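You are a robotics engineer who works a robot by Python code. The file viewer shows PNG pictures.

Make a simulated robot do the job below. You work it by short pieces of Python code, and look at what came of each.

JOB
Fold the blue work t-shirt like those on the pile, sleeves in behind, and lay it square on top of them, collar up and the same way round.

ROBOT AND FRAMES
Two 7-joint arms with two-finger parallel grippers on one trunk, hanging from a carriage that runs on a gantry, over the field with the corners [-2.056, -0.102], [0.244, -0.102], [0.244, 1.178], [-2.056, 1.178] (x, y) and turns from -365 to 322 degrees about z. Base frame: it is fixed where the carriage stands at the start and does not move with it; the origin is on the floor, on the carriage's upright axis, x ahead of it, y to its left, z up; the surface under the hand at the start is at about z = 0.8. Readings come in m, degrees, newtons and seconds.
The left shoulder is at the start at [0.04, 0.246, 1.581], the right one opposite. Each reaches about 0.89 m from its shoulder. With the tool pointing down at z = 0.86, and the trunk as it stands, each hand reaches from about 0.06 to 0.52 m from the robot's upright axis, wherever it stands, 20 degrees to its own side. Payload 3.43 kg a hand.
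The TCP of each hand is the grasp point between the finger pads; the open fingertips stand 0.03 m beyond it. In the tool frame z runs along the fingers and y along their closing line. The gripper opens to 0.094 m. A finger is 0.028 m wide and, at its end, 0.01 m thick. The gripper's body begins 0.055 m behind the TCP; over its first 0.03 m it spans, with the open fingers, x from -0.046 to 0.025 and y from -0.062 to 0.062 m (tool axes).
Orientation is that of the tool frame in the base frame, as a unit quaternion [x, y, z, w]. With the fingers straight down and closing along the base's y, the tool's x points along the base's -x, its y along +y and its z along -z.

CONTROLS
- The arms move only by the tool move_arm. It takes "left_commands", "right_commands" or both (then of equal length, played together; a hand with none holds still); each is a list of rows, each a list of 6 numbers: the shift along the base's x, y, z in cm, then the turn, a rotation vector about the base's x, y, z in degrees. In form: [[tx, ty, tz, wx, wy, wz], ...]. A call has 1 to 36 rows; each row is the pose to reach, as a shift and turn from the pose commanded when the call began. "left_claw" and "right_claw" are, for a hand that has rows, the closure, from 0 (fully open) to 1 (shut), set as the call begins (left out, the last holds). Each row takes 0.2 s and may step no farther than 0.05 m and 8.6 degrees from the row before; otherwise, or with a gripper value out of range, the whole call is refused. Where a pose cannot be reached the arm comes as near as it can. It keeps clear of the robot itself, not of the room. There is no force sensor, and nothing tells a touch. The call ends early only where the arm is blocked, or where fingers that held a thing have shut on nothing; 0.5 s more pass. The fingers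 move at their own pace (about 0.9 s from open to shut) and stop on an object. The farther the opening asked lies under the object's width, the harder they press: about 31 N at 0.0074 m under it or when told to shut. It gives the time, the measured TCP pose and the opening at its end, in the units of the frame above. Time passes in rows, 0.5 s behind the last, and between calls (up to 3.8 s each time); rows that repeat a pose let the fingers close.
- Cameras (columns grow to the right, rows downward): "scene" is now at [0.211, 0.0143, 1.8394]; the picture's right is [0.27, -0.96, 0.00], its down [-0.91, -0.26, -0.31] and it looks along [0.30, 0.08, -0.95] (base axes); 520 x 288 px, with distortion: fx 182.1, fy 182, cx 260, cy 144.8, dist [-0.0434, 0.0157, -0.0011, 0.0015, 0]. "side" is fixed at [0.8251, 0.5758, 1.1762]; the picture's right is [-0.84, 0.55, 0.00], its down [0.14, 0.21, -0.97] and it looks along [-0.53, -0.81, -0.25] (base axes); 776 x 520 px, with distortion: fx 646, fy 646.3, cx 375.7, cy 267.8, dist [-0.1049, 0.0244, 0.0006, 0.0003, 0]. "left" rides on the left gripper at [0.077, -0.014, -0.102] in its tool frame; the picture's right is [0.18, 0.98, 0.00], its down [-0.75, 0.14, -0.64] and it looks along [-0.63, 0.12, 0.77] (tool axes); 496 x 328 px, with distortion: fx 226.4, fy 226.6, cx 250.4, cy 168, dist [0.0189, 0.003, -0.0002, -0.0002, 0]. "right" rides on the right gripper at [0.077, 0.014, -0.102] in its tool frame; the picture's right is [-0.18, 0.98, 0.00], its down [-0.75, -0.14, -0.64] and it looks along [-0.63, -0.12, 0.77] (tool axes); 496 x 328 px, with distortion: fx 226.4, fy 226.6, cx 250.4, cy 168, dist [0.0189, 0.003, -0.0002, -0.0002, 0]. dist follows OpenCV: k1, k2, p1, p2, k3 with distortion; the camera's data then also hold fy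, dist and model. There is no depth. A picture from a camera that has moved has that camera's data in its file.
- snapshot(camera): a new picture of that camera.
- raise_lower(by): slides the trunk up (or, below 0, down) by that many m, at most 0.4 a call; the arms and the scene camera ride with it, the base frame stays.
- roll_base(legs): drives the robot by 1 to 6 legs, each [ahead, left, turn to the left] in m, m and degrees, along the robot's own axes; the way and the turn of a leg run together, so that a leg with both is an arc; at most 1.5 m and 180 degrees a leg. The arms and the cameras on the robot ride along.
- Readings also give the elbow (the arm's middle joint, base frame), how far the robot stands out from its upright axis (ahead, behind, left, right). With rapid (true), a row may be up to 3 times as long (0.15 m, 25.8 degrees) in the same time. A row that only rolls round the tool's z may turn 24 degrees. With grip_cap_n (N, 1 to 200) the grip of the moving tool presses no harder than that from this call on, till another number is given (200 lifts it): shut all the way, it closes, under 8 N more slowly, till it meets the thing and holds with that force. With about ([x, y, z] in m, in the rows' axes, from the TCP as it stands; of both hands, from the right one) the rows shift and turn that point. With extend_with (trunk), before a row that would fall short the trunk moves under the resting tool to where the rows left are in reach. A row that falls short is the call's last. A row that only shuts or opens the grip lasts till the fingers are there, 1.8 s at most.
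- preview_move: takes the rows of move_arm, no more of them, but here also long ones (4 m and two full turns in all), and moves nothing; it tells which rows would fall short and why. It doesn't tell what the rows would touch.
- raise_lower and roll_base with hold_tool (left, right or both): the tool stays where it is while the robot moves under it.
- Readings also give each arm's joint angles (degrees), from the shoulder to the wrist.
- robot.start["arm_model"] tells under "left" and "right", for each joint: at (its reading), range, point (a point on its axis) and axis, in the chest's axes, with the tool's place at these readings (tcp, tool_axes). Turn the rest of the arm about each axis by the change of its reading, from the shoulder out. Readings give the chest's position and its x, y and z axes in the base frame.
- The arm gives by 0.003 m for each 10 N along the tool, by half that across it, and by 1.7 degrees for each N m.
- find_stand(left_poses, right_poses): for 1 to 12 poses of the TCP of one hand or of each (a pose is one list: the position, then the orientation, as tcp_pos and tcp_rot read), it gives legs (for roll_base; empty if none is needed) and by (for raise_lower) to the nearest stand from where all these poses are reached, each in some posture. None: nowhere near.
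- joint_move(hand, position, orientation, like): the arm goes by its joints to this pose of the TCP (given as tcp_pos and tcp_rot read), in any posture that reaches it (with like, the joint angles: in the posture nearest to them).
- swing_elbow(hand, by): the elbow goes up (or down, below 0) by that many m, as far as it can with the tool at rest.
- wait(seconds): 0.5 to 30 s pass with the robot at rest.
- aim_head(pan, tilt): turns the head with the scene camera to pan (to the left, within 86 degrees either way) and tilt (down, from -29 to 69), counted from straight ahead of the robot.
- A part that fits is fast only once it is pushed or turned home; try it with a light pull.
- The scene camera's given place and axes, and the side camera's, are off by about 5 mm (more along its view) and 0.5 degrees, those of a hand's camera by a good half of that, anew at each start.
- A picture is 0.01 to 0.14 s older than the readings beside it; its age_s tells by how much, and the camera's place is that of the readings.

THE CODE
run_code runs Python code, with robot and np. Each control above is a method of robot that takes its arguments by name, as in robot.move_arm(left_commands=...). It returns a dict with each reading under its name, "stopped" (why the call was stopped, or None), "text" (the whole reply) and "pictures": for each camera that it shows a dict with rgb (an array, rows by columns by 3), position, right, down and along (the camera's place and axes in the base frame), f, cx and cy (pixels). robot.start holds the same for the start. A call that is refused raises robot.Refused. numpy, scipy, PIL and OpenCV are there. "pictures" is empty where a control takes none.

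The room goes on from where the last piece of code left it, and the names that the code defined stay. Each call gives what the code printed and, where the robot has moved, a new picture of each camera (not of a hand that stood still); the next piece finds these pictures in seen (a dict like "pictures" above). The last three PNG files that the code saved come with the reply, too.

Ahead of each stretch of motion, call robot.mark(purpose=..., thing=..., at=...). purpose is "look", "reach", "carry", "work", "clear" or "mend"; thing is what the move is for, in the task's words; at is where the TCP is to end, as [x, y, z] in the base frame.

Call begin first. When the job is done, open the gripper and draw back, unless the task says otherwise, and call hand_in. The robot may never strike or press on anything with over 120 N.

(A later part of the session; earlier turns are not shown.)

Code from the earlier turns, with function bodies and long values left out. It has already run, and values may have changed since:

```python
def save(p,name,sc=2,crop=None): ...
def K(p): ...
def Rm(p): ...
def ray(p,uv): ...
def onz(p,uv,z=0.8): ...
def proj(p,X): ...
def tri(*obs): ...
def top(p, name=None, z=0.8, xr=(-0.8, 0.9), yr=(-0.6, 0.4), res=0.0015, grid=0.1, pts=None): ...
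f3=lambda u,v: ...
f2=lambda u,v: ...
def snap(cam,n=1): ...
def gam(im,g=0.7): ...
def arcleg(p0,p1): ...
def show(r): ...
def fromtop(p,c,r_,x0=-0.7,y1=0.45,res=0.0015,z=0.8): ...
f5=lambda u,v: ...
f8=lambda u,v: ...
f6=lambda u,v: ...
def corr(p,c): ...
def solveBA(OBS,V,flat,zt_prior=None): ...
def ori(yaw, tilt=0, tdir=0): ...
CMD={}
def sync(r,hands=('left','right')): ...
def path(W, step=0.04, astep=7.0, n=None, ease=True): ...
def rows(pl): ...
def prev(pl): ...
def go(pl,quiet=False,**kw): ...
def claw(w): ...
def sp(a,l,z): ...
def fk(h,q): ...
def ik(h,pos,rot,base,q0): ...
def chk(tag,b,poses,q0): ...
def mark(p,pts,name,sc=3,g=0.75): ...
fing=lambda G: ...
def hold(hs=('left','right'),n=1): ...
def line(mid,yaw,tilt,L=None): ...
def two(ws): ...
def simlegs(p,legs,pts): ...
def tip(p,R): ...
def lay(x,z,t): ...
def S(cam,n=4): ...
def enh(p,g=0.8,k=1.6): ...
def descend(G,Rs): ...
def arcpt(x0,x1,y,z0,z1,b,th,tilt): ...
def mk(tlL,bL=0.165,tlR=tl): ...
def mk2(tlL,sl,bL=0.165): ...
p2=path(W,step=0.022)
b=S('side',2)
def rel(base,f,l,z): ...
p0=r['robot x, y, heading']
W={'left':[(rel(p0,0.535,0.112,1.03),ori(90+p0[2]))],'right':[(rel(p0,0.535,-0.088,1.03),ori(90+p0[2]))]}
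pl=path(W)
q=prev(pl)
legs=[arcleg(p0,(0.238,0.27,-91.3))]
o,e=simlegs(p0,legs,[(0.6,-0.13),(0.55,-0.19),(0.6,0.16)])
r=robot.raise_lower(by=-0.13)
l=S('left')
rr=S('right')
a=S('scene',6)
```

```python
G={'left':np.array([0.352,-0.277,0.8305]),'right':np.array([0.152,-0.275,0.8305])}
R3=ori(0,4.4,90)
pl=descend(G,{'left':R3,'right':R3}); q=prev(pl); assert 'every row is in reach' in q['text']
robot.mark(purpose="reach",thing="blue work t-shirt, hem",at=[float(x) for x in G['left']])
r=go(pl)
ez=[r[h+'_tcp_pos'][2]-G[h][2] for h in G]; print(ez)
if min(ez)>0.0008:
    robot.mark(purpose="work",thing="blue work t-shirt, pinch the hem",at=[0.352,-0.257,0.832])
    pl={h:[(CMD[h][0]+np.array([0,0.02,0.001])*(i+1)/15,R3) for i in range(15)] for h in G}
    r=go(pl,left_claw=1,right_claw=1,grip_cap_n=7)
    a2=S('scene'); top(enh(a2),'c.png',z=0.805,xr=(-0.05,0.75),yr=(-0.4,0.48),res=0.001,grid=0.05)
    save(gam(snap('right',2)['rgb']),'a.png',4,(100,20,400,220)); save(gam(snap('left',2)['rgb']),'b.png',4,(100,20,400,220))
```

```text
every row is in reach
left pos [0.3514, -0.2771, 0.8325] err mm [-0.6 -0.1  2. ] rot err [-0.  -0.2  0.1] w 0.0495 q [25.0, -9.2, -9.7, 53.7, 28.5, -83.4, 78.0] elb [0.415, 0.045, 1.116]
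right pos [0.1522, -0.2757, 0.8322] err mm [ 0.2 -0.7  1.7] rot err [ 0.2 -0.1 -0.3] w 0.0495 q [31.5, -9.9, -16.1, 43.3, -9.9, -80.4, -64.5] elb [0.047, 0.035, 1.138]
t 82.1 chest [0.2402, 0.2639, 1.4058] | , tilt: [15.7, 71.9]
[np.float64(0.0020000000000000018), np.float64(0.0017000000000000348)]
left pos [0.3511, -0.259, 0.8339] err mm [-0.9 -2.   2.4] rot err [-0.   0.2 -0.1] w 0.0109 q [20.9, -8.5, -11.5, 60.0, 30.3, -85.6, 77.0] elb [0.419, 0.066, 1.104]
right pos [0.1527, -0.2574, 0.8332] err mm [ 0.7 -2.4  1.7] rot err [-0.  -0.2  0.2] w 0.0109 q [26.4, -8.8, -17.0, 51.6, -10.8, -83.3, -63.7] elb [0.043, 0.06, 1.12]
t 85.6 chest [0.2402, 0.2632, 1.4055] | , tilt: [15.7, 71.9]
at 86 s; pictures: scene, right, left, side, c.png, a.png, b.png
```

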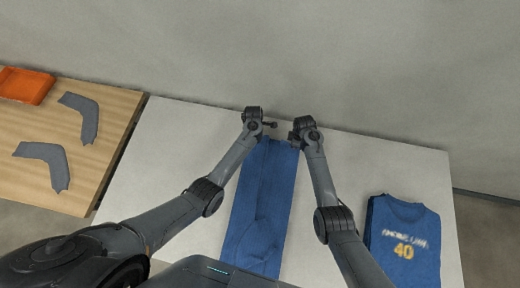

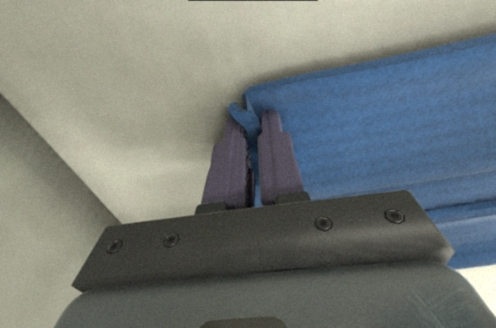

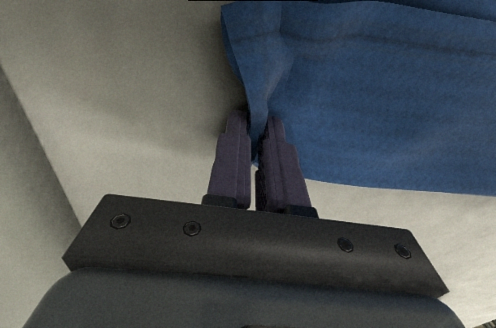

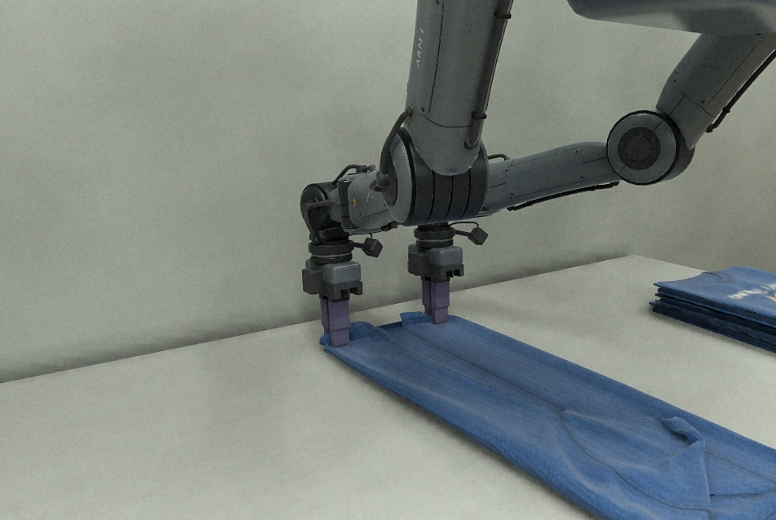

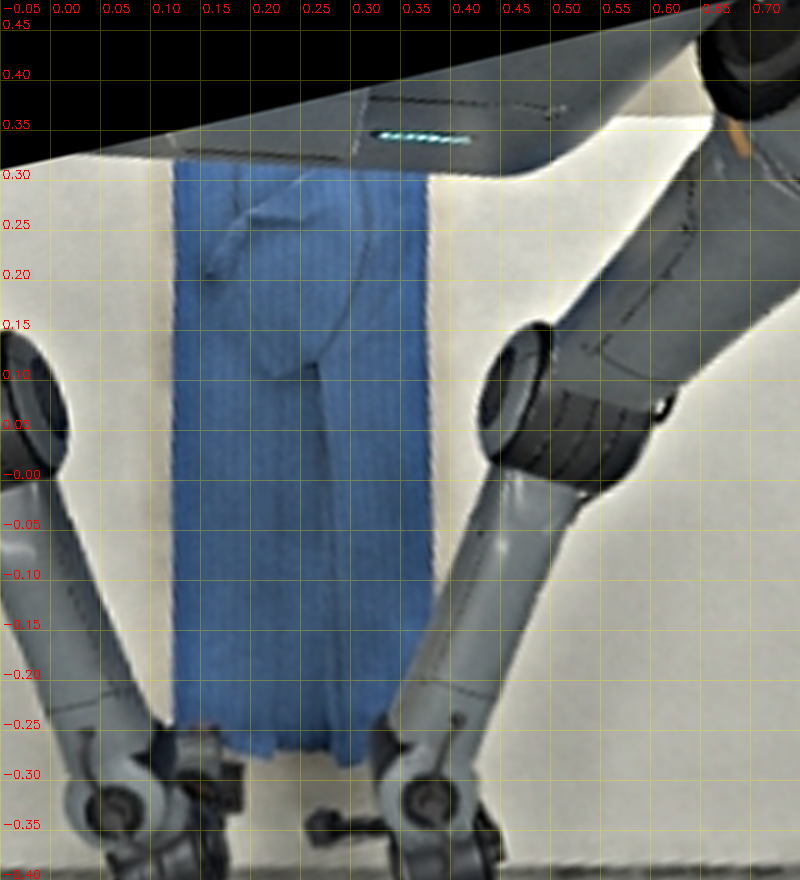

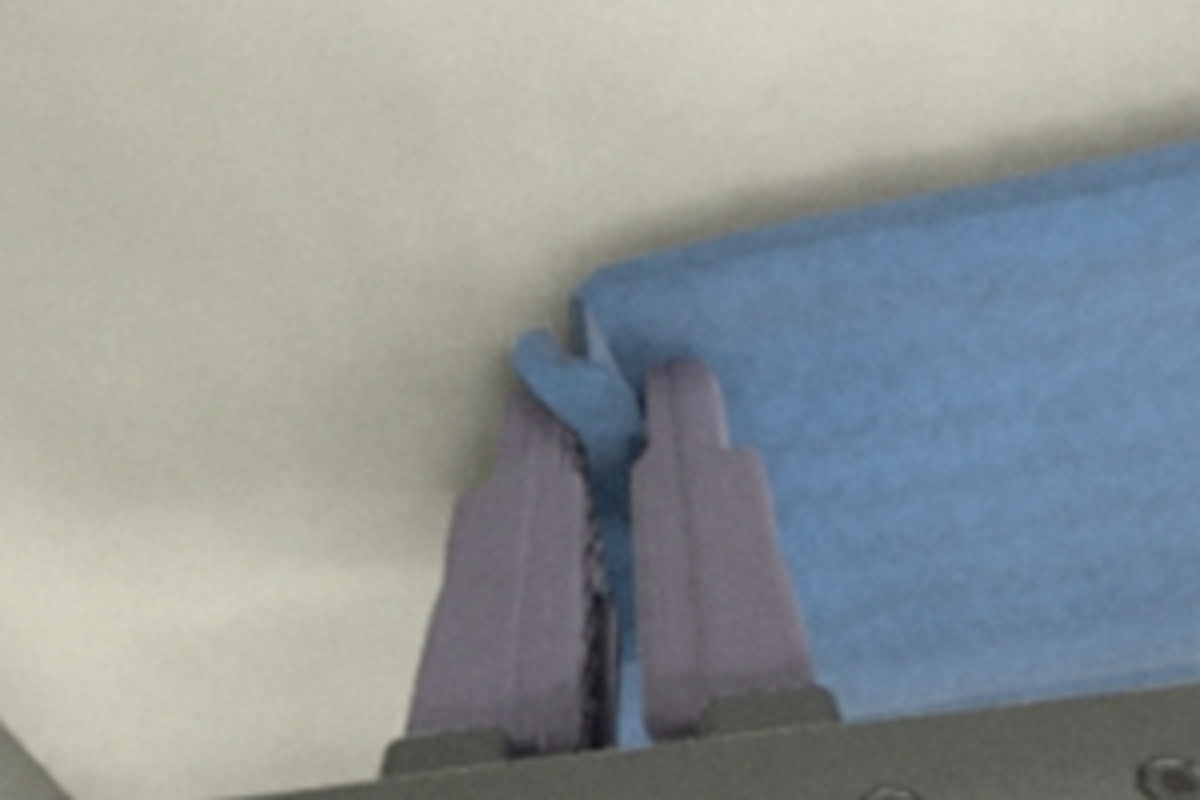

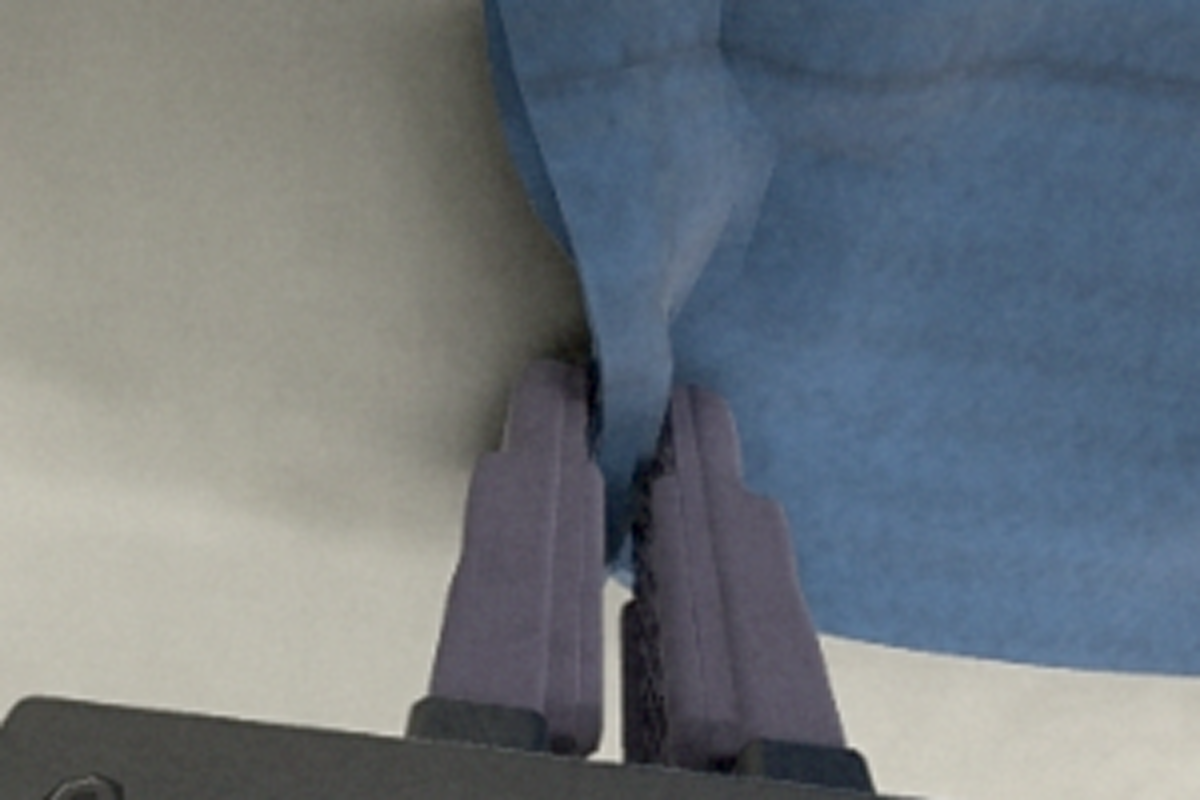

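```python
XL,XR=0.351,0.152
def hem(y,z,t,xl=None,xr=None): R=ori(0,t,-90); return tip([xl or XL,y,z],R),tip([xr or XR,y,z],R)
pl=path(two([hem(-0.243,0.82,-3),hem(-0.20,0.87,6),hem(-0.145,0.925,22)]),step=0.025); pl={h:[CMD[h]]+pl[h] for h in pl}
q=prev(pl); assert 'every row is in reach' in q['text']
robot.mark(purpose="work",thing="blue work t-shirt, fold the hem up to the collar",at=[0.35,0.355,0.85])
r=go(pl,grip_cap_n=200)
assert min(r['left_grip_width'],r['right_grip_width'])>0.003
p0=r['robot x, y, heading']
r=robot.roll_base(legs=[arcleg(p0,(p0[0]-0.002,p0[1]+0.335,p0[2]))]); sync(r); show(r)
```

```text
every row is in reach
left pos [0.3501, -0.133, 0.9525] err mm [-0.9  0.8 -0.3] rot err [ 0.2 -0.2  0. ] w 0.0043 q [1.3, 22.0, -48.3, 116.5, 50.7, -86.9, 94.2] elb [0.587, 0.176, 1.083]
right pos [0.1527, -0.1335, 0.9528] err mm [ 0.7  0.3 -0. ] rot err [ 0.1  0.1 -0.2] w 0.0047 q [3.0, 16.9, -41.5, 113.0, -6.0, -87.1, -42.6] elb [-0.089, 0.202, 1.077]
t 88.2 chest [0.2401, 0.2638, 1.4054] | , tilt: [15.7, 71.9]
stopped None
t 91.0
left_tcp_pos [0.3495, 0.1979, 0.9524]
left_tcp_rot [0.0, 0.982, -0.188, 0.002]
left_grip_width 0.0043
left_joint angles [1.3, 22.0, -48.2, 116.5, 50.6, -86.9, 94.1]
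left_elbow [0.585, 0.507, 1.083]
right_tcp_pos [0.151, 0.1962, 0.9522]
right_tcp_rot [0.002, 0.982, -0.19, -0.001]
right_grip_width 0.0047
right_joint angles [3.0, 16.9, -41.3, 112.8, -6.1, -87.0, -42.7]
right_elbow [-0.09, 0.532, 1.077]
robot x, y, heading [0.2403, 0.5924, -93.1]
chest position [0.2385, 0.5946, 1.4054]
stands out [0.43, 0.09, 0.43, 0.4]
at 91 s; pictures: scene, right, left, side
```

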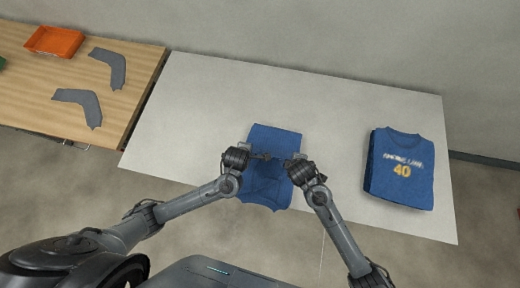

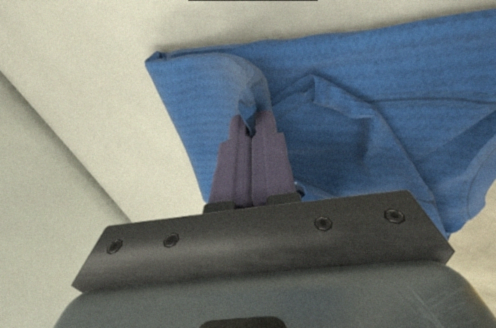

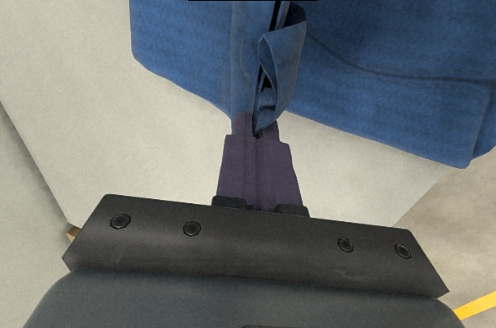

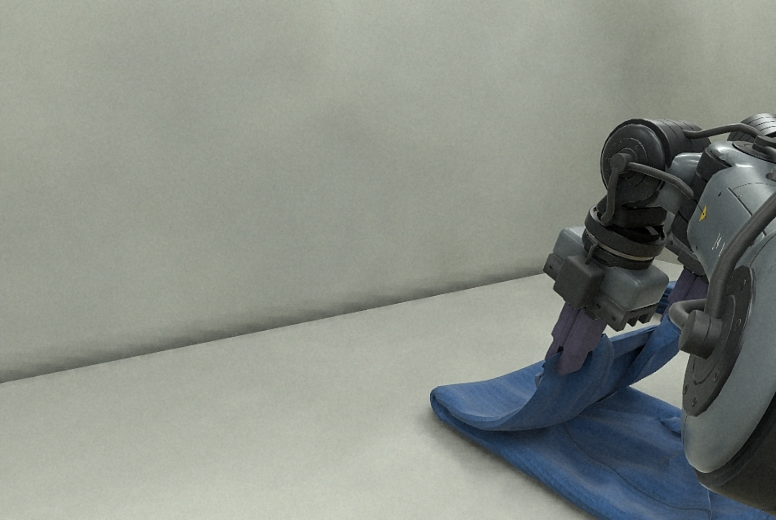

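```python
a=S('scene',6); scP2=a; l=S('left'); rr=S('right')
top(enh(a),'a.png',z=0.805,xr=(0,0.55),yr=(-0.1,0.48),res=0.0007,grid=0.05)
top(enh(a),'c.png',z=0.852,xr=(-0.65,-0.1),yr=(-0.2,0.4),res=0.0007,grid=0.05)
top(enh(l),'b.png',z=0.805,xr=(0.2,0.55),yr=(0.0,0.45),res=0.0007,grid=0.05)
pl=path(two([hem(0.27,0.868,34),hem(0.332,0.831,42)]),step=0.022); q=prev(pl)
for h in pl:
    qq=np.array(r[h+'_joint angles'])
    for i,(p,R) in enumerate(pl[h]):
        qq,e,el=ik(h,p,R,np.array([0.2385,0.5946,1.4054,-93.1]),qq)
        if i%3==0 or i==len(pl[h])-1: print(h,qq.round(0),round(e,1),el.round(2))
```

```text
every row is in reach
left [  0.  23. -50. 117.  51. -84.  95.] 0.0 [0.59 0.51 1.08]
left [ -5.  28. -59. 118.  59. -69.  98.] 0.0 [0.62 0.55 1.09]
left [-12.  30. -66. 115.  64. -51. 101.] 0.0 [0.63 0.58 1.1 ]
left [-16.  29. -71. 109.  67. -38. 105.] 0.0 [0.63 0.61 1.1 ]
right [  4.  20. -45. 114.  -5. -85. -40.] 0.0 [-0.11  0.53  1.08]
right [ 22.  35. -82. 116.  14. -78. -22.] 0.0 [-0.19  0.46  1.14]
right [  51.   25. -133.  113.   43.  -80.   -7.] 0.0 [-0.15  0.34  1.19]
right [  60.   10. -147.  111.    4.  -89.   49.] 0.0 [-0.07  0.29  1.21]
at 91 s; pictures: scene, side, a.png, c.png, b.png
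```

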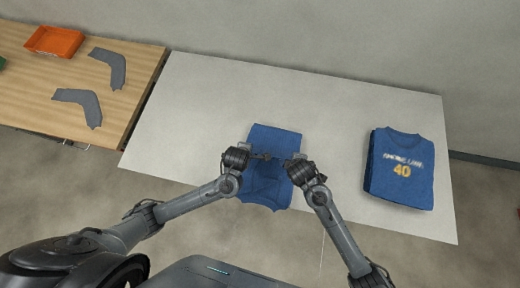

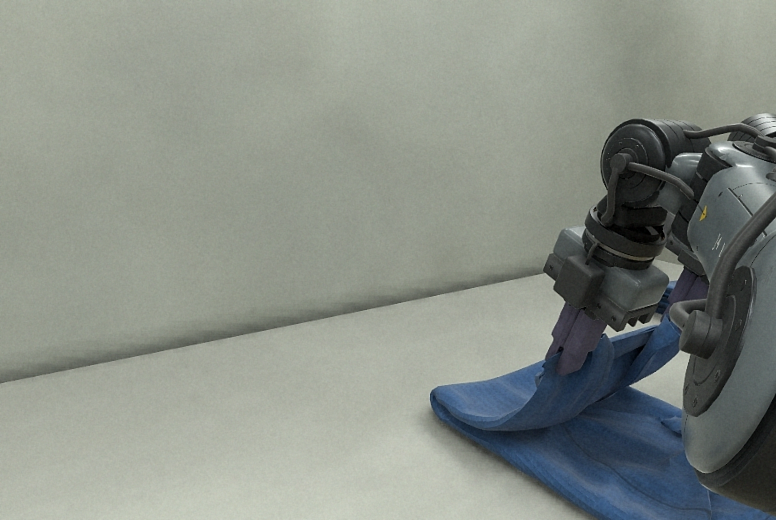

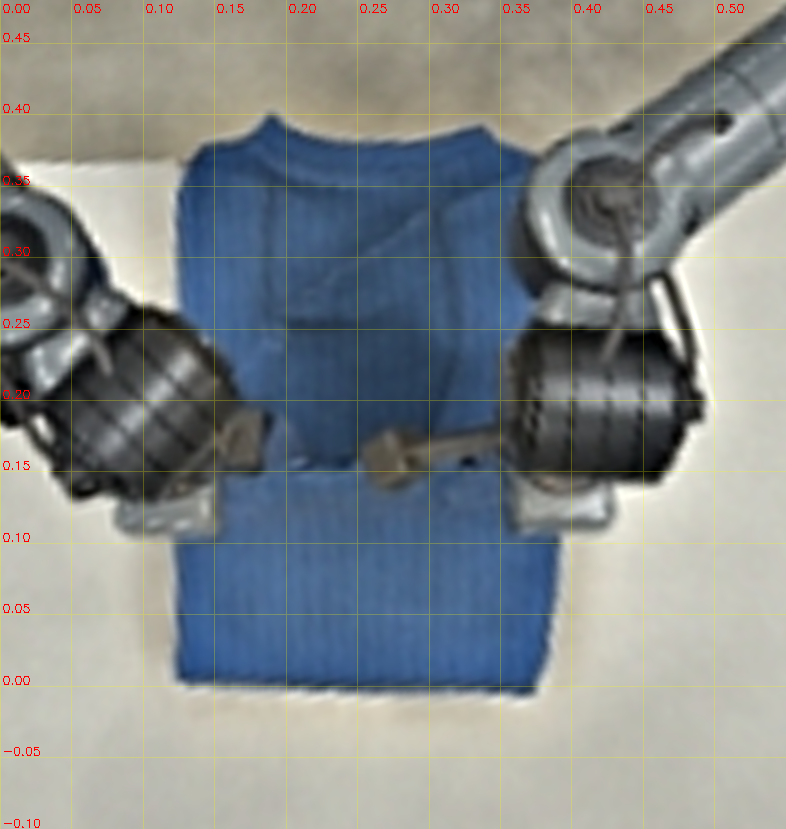

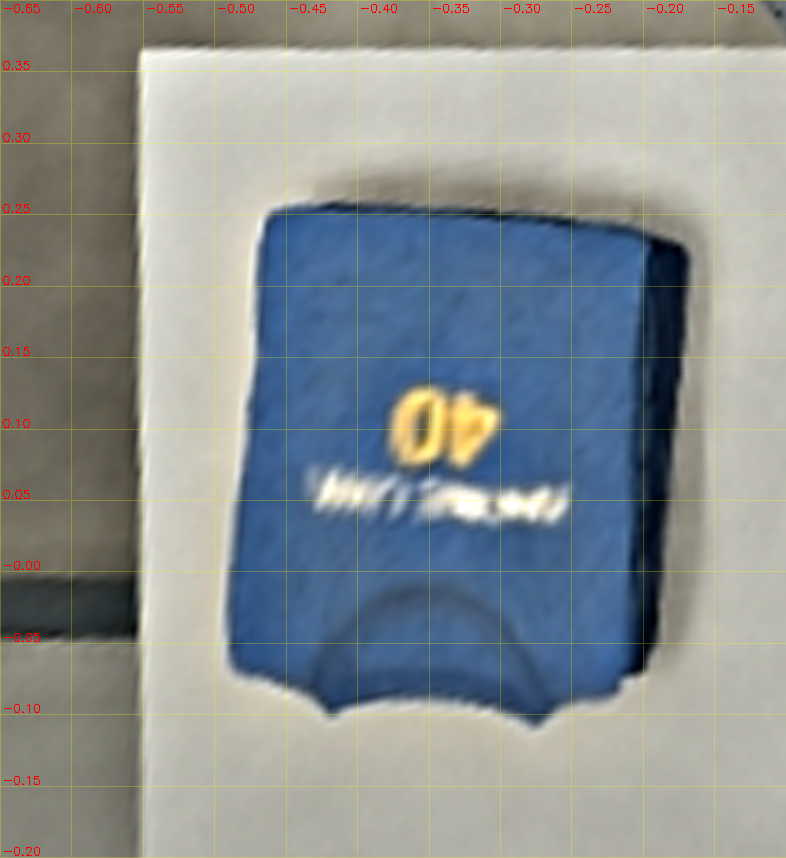

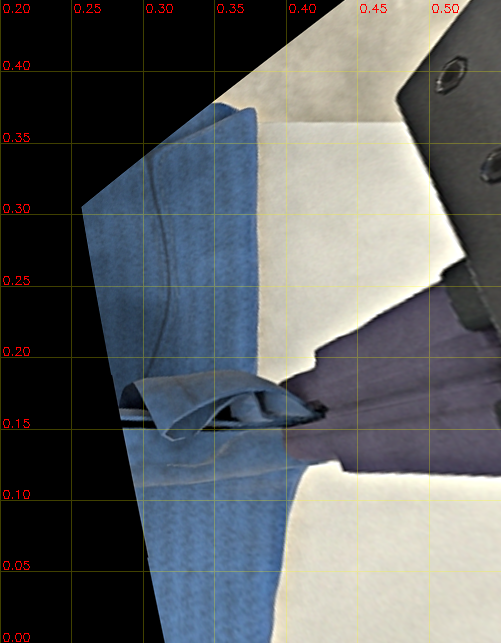

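```python
p0=r['robot x, y, heading']
r=robot.roll_base(legs=[arcleg(p0,(p0[0]-0.002,p0[1]+0.14,p0[2]))],hold_tool="both"); sync(r); print(r['text'])
pl=path(two([hem(0.27,0.868,34,0.349,0.152),hem(0.332,0.831,42,0.348,0.153)]),step=0.022); q=prev(pl)
assert 'every row is in reach' in q['text'] and r['robot x, y, heading'][1]>0.68
r=go(pl)
a=S('scene',6); l=S('left'); rr=S('right')
top(enh(a),'a.png',z=0.81,xr=(0,0.55),yr=(-0.1,0.48),res=0.0007,grid=0.05)
save(enh(l),'b.png',2.5); save(enh(rr),'c.png',2.5)
```

```text
t: 94.6
left_tcp_pos: [0.3504, 0.196, 0.9523]
left_tcp_rot: [-0.001, 0.982, -0.188, 0.002]
left_grip_width: 0.0043
left_joint angles: [10.6, 1.3, -25.2, 94.0, 38.2, -82.3, 79.9]
left_elbow: [0.47, 0.59, 1.077]
right_tcp_pos: [0.1517, 0.1935, 0.952]
right_tcp_rot: [0.0, 0.982, -0.189, -0.001]
right_grip_width: 0.0047
right_joint angles: [17.4, 3.4, -30.2, 88.1, -11.4, -81.9, -51.1]
right_elbow: [-0.022, 0.578, 1.09]
trunk travel left (down, up): [-0.558, 0.223]
robot x, y, heading: [0.2354, 0.7268, -93.0]
stands out: [0.57, 0.09, 0.31, 0.32]
chest position: [0.2361, 0.7323, 1.4054]
chest axes: [[-0.0519, -0.9987, 0.0], [0.9987, -0.0519, -0.0003], [0.0003, 0.0, 1.0]]
head pan, tilt: [15.7, 71.9]
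every row is in reach
left pos [0.3481, 0.3519, 0.8538] err mm [ 0.1 -0.2  0.5] rot err [-0.2  0.1  0.2] w 0.0043 q [-22.8, 4.9, -29.4, 103.8, 33.7, -36.9, 88.5] elb [0.5, 0.785, 1.082]
right pos [0.1537, 0.3517, 0.8533] err mm [ 0.7 -0.4  0. ] rot err [-0.2  0.1  0.2] w 0.0047 q [22.4, 27.9, -91.8, 97.4, 44.9, -60.2, -42.3] elb [-0.149, 0.593, 1.114]
t 97.3 chest [0.2364, 0.7321, 1.405] | , tilt: [15.7, 71.9]
at 99 s; pictures: scene, right, left, side, a.png, b.png, c.png
```

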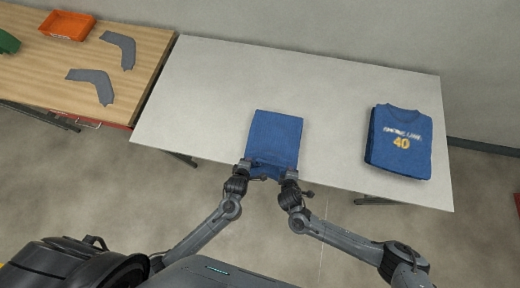

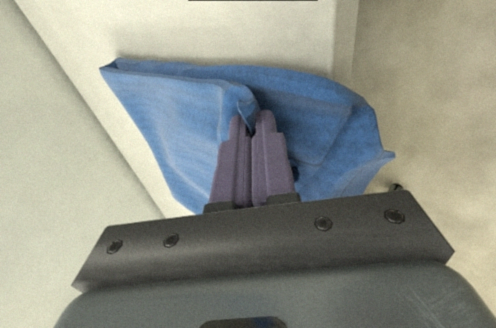

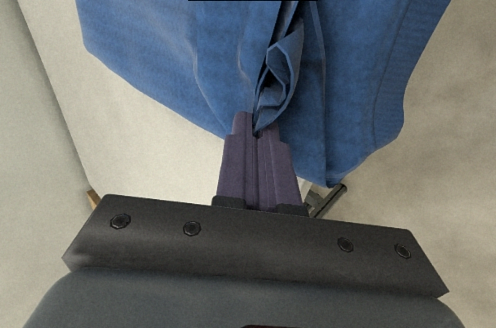

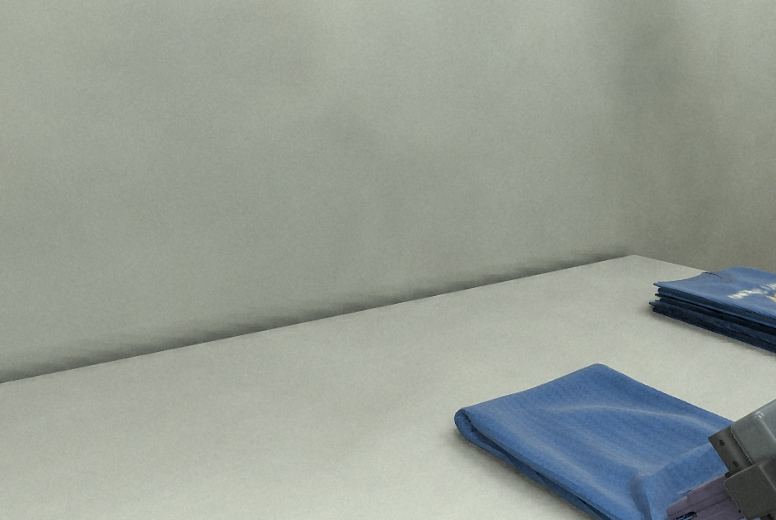

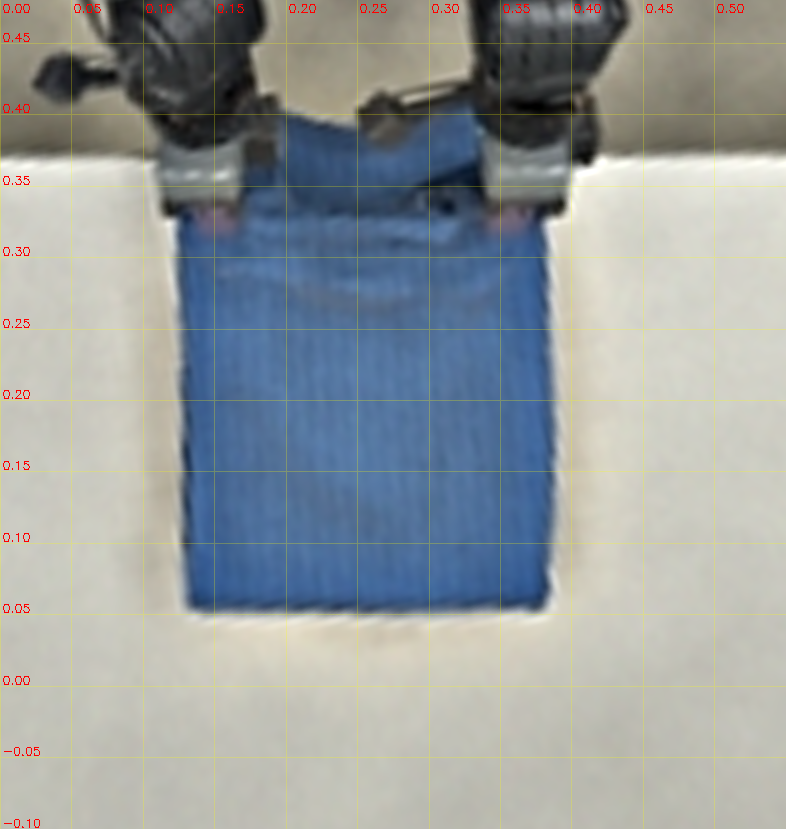

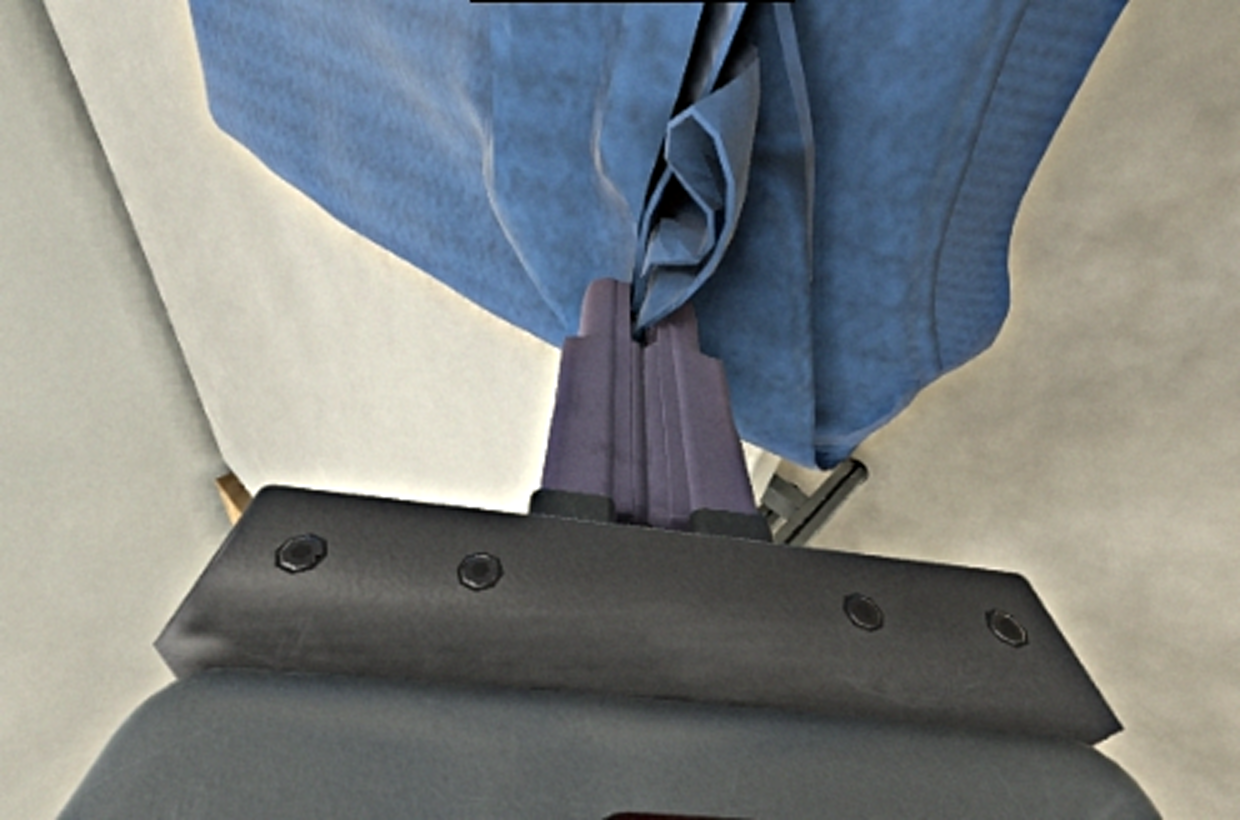

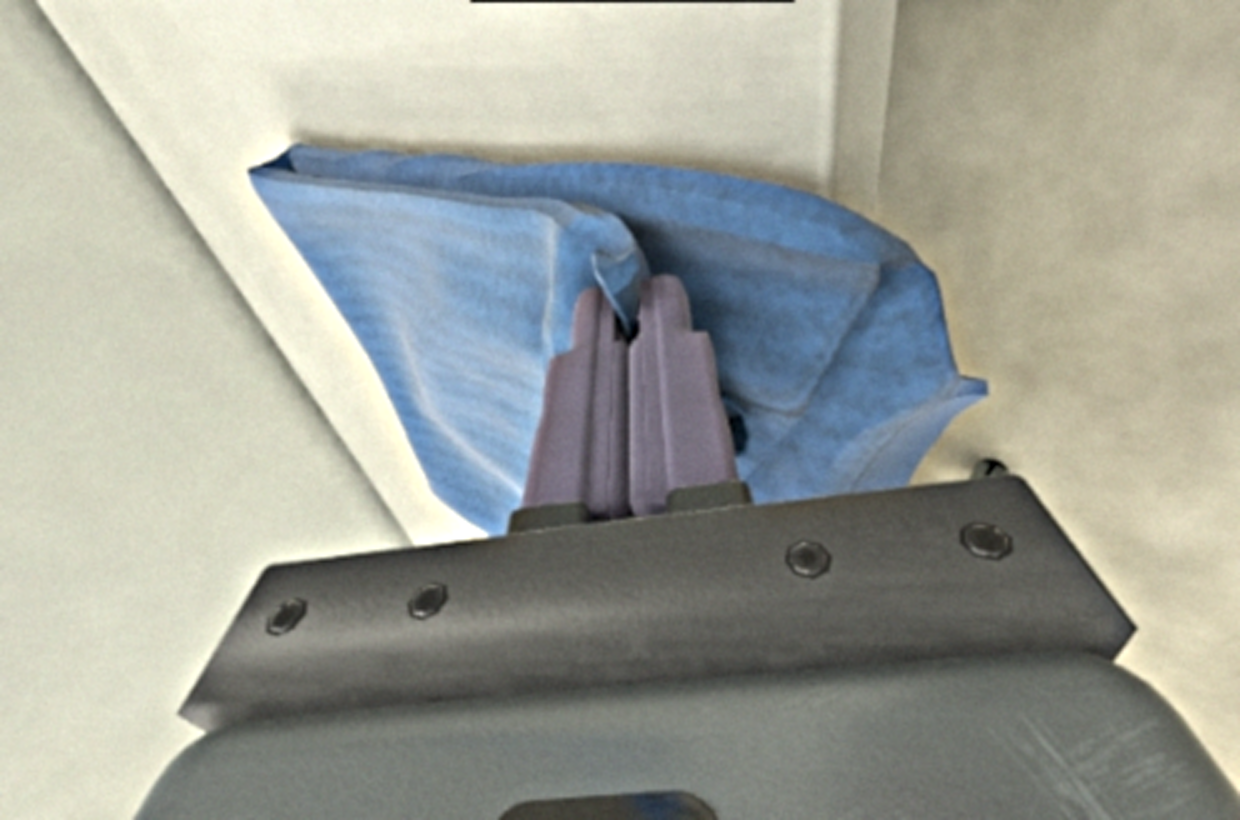

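```python
print('table thickness',[ (lambda d,o:(o+d*(0.366-o[1])/d[1]))(ray(rr,uv),rr['position']) for uv in [(333,40),(354,40)]])
r=go(path(two([hem(0.349,0.830,46,0.349,0.153)]),n=2))
robot.mark(purpose="clear",thing="blue work t-shirt, hem",at=[0.35,0.46,0.87])
p2=path(two([hem(0.39,0.838,50,0.349,0.153),hem(0.435,0.85,58,0.349,0.153)]),step=0.022); pl={h:[CMD[h]]*2+p2[h] for h in p2}
q=prev(pl); assert 'every row is in reach' in q['text']
r=go(pl,left_claw=claw(0.024),right_claw=claw(0.024))
a=S('scene',6); l=S('left'); rr=S('right')
top(enh(a),'a.png',z=0.81,xr=(0,0.55),yr=(-0.1,0.48),res=0.0007,grid=0.05)
save(enh(l),'b.png',2.5); save(enh(rr),'c.png',2.5)
```

```text
table thickness [array([0.1109, 0.366 , 0.795 ]), array([0.1182, 0.366 , 0.7682])]
left pos [0.3495, 0.3706, 0.8509] err mm [0.5 0.  0.1] rot err [ 0.1 -0.1  0. ] w 0.0043 q [-26.2, 6.1, -30.5, 104.0, 34.3, -29.9, 89.5] elb [0.507, 0.803, 1.089]
right pos [0.153, 0.3704, 0.851] err mm [ 0.  -0.2  0.2] rot err [0.1 0.1 0.3] w 0.0047 q [22.8, 26.9, -98.6, 96.4, 56.9, -57.2, -47.1] elb [-0.143, 0.594, 1.112]
t 101.1 chest [0.2364, 0.732, 1.405] | , tilt: [15.7, 71.9]
every row is in reach
left pos [0.349, 0.4603, 0.8667] err mm [ 0.  -0.1  0.8] rot err [ 0.  -0.2 -0. ] w 0.0242 q [-38.9, 10.4, -36.9, 106.3, 40.7, -6.1, 91.6] elb [0.533, 0.869, 1.128]
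right pos [0.1527, 0.4608, 0.8659] err mm [-0.3  0.4  0. ] rot err [-0.2 -0.1  0.1] w 0.0234 q [6.8, 23.8, -99.7, 96.0, 83.1, -34.5, -67.7] elb [-0.122, 0.678, 1.085]
t 103.8 chest [0.2364, 0.7321, 1.4057] | , tilt: [15.7, 71.9]
at 104 s; pictures: scene, right, left, side, a.png, b.png, c.png
```

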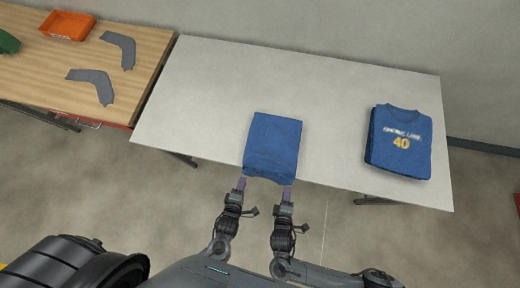

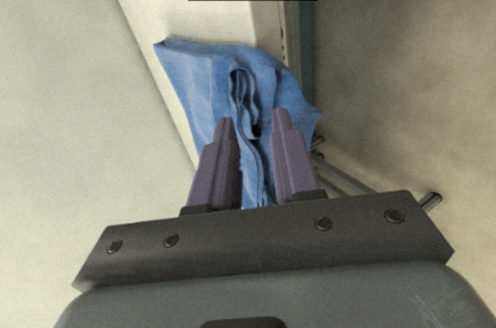

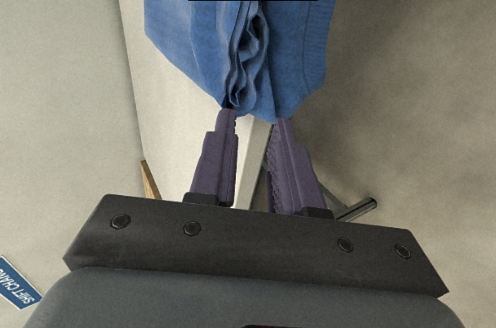

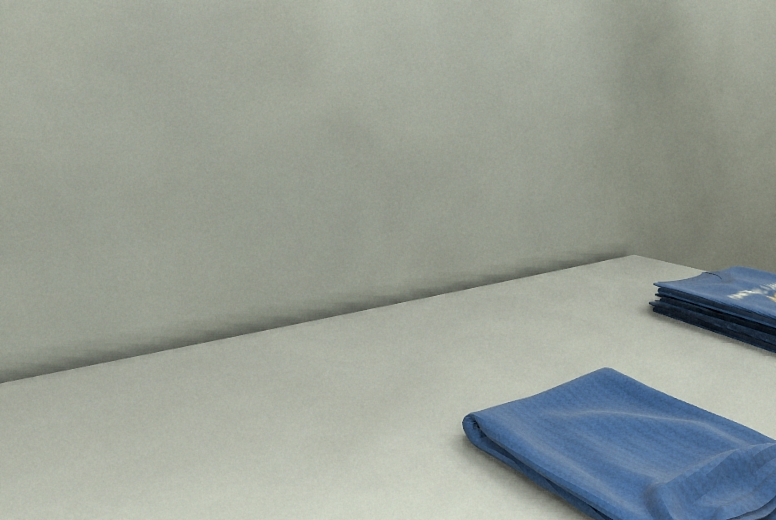

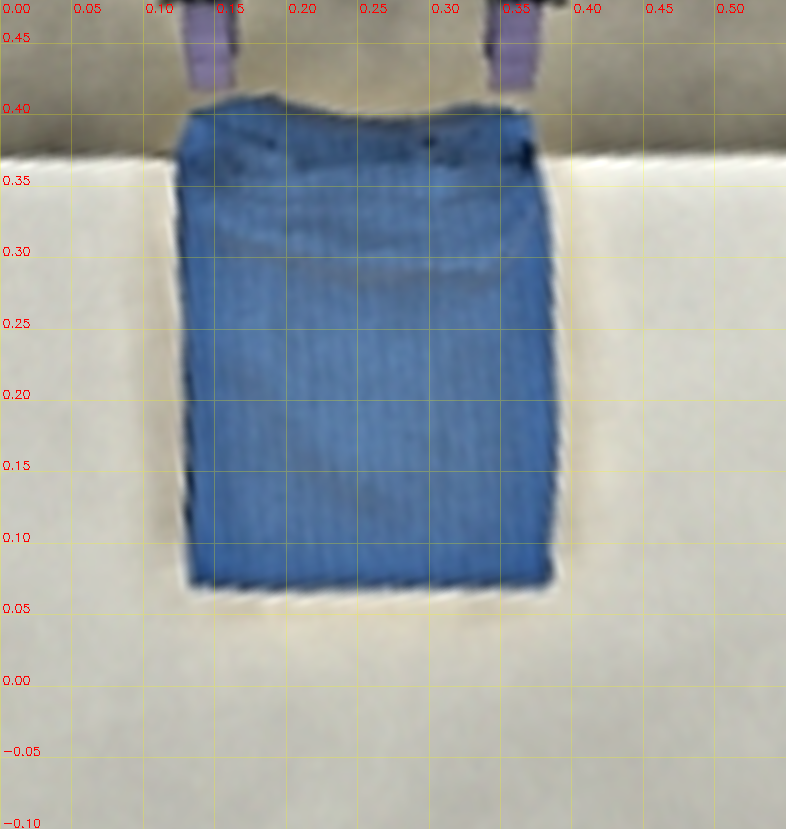

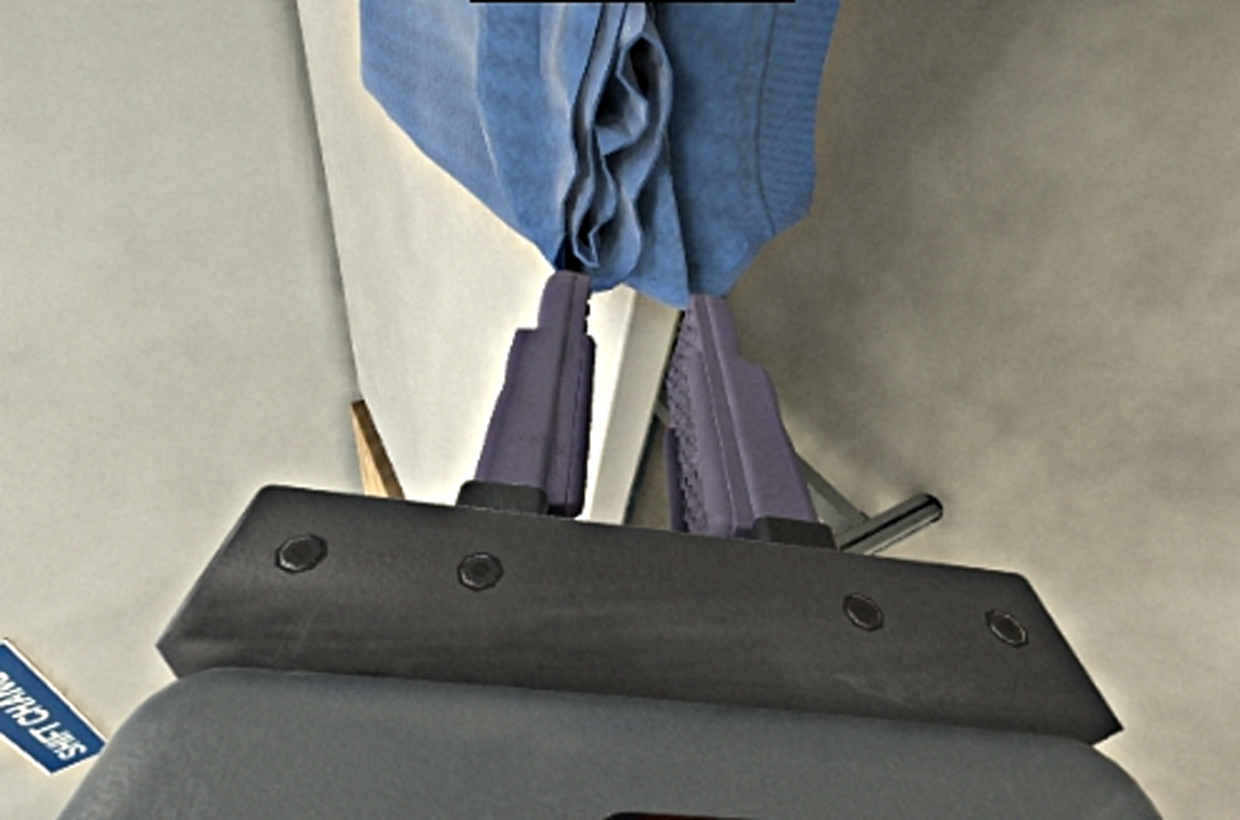

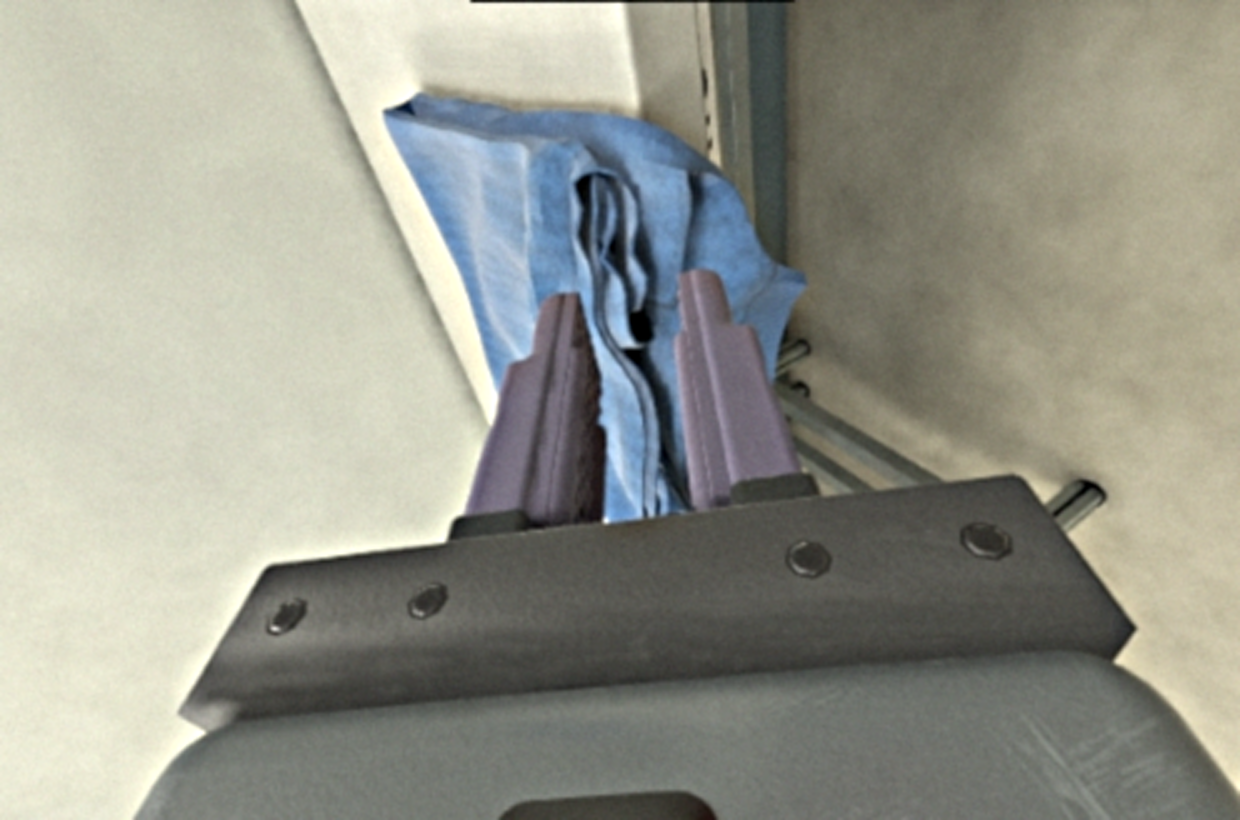

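```python
g=lambda u,v:((u+.5)/2.5-.5,(v+.5)/2.5-.5)
pa=lambda x,y:tuple(proj(a,[x,y,0.81])[0])
print('neck R',tri((rr,g(805,283)),(a,pa(0.187,0.414))))
print('neck L',tri((l,g(812,212)),(a,pa(0.337,0.406))))
print('sh L',tri((l,g(690,305)),(a,pa(0.372,0.402))))
print('sh R',tri((rr,g(720,175)),(a,pa(0.135,0.402))))
print('hem L',tri((l,g(585,265)),(a,pa(0.368,0.368))))
print('hem R',tri((rr,g(585,172)),(a,pa(0.128,0.365))))
def onx(p,uv,x): d=ray(p,uv); return p['position']+d*(x-p['position'][0])/d[0]
for uv in [(585,172),(620,180),(720,175),(640,118),(385,110),(418,93)]: print(uv,onx(rr,g(*uv),0.128))
print('table edge',onz(rr,g(628,20),0.8),onz(rr,g(638,110),0.8),onz(l,g(618,300),0.8),onz(l,g(586,500),0.8))
b=S('side',3); save(enh(b),'a.png',4,(440,340,776,520))
save(enh(a),'b.png',10,(225,100,325,205))
```

```text
neck R (array([0.1851, 0.4093, 0.7644]), [0.0014, 0.0014])
neck L (array([0.3412, 0.3954, 0.7405]), [0.0037, 0.0037])
sh L (array([0.3723, 0.3984, 0.794 ]), [0.0026, 0.0026])
sh R (array([0.1355, 0.4012, 0.7946]), [0.0027, 0.0027])
hem L (array([0.3649, 0.3704, 0.8259]), [0.001, 0.001])
hem R (array([0.1313, 0.3682, 0.8248]), [0.0013, 0.0013])
(585, 172) [0.128  0.3838 0.8315]
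(620, 180) [0.128  0.4021 0.8295]
(720, 175) [0.128  0.4271 0.8128]
(640, 118) [0.128  0.3469 0.7871]
(385, 110) [0.128  0.1323 0.8398]
(418, 93) [0.128  0.1008 0.8097]
table edge [0.0952 0.3706 0.8   ] [0.1202 0.3683 0.8   ] [0.388  0.3594 0.8   ] [0.5128 0.3653 0.8   ]
at 104 s; pictures: a.png, b.png
```

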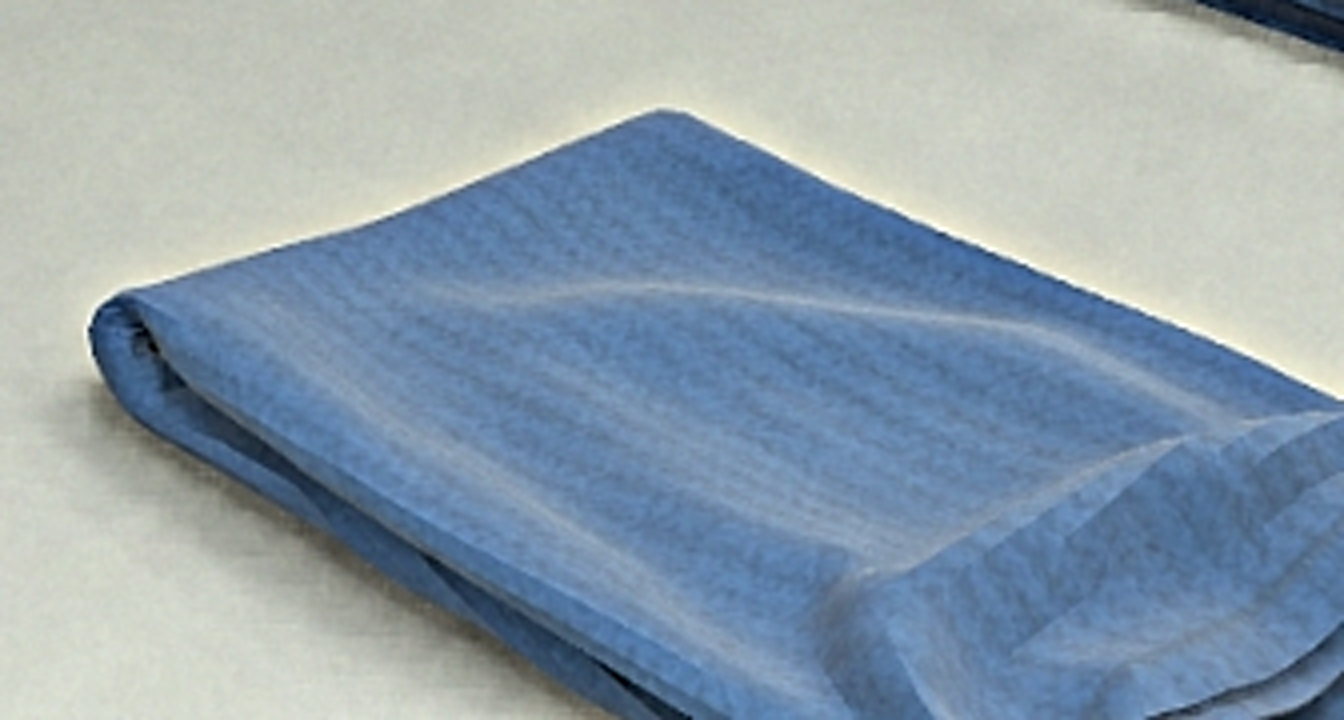

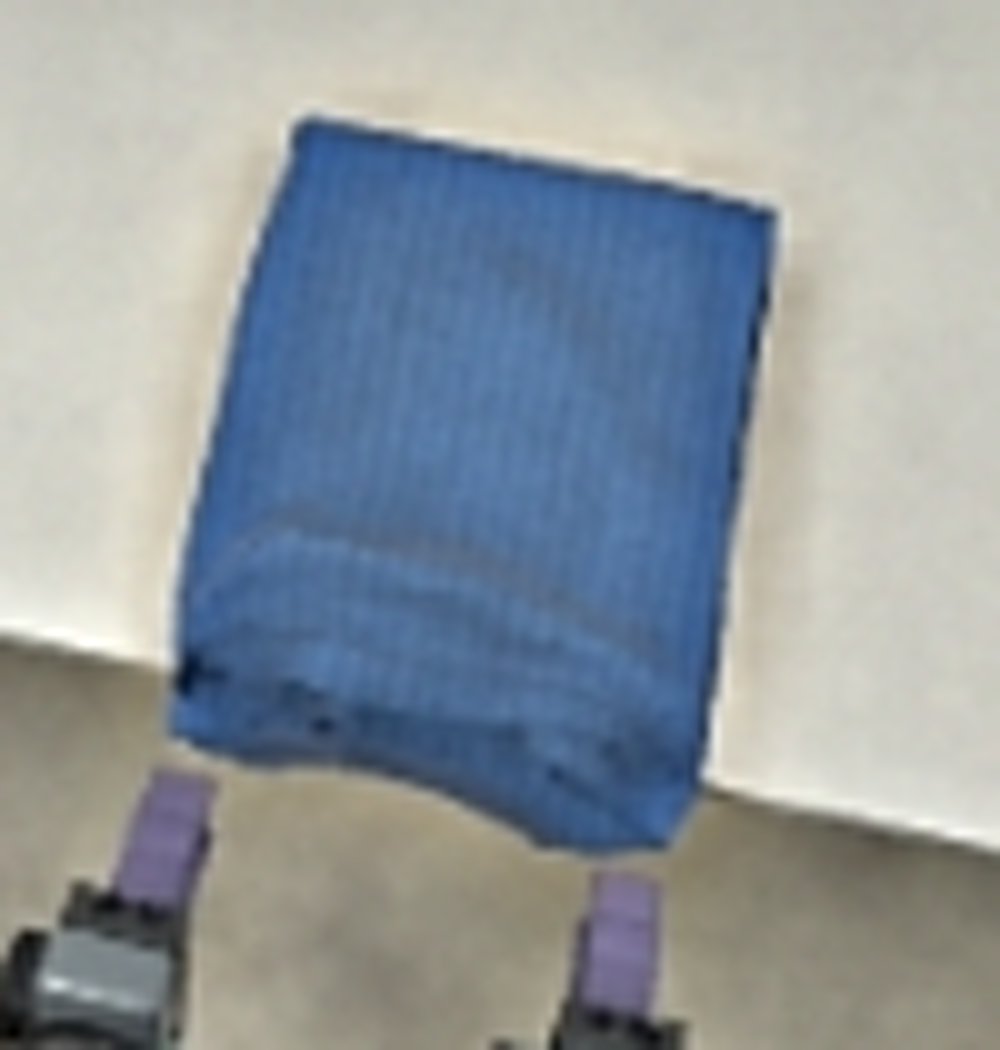

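```python
XL,XR=0.359,0.145
pl=path(two([hem(0.445,0.805,82),hem(0.43,0.789,90),hem(0.405,0.787,90)]),step=0.025); q=prev(pl)
for h in pl:
    qq=np.array(r[h+'_joint angles'])
    for i,(p,R) in enumerate(pl[h]):
        qq,e,el=ik(h,p,R,np.array([0.2364,0.7321,1.405,-93.0]),qq)
    print(h,qq.round(0),round(e,1),el.round(2))
pl2=path(two([hem(0.445,0.805,82),hem(0.43,0.789,90),hem(0.371,0.787,90),hem(0.378,0.803,90),hem(0.405,0.803,90),hem(0.405,0.825,90),hem(0.37,0.825,90),hem(0.37,0.805,90),hem(0.36,0.87,60),hem(0.3,1.0,30),hem(0.27,1.1,20)])); q=prev(pl2)
```

```text
every row is in reach
left [-22.  -4. -26.  56.  43.  51. 112.] 0.0 [0.45 0.78 1.08]
right [ -6.  -9. -54.  25.  77.  38. -37.] 0.0 [0.07 0.72 1.07]
left hand would fall short: row 22 (row 22: joint 6 at its end (1 is at the shoulder); short by 0.006 m and 1.0 degrees; another posture of the arm reaches the last pose; with extend_with the robot looks for a place from which the rows are in reach)
right hand would fall short: row 19, 20, 21, 22 (row 19: the arm would meet the robot's body; short by 0.033 m and 5.0 degrees; another posture of the arm reaches the last pose; with extend_with the robot looks for a place from which the rows are in reach)
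at 104 s; pictures: scene, side
```

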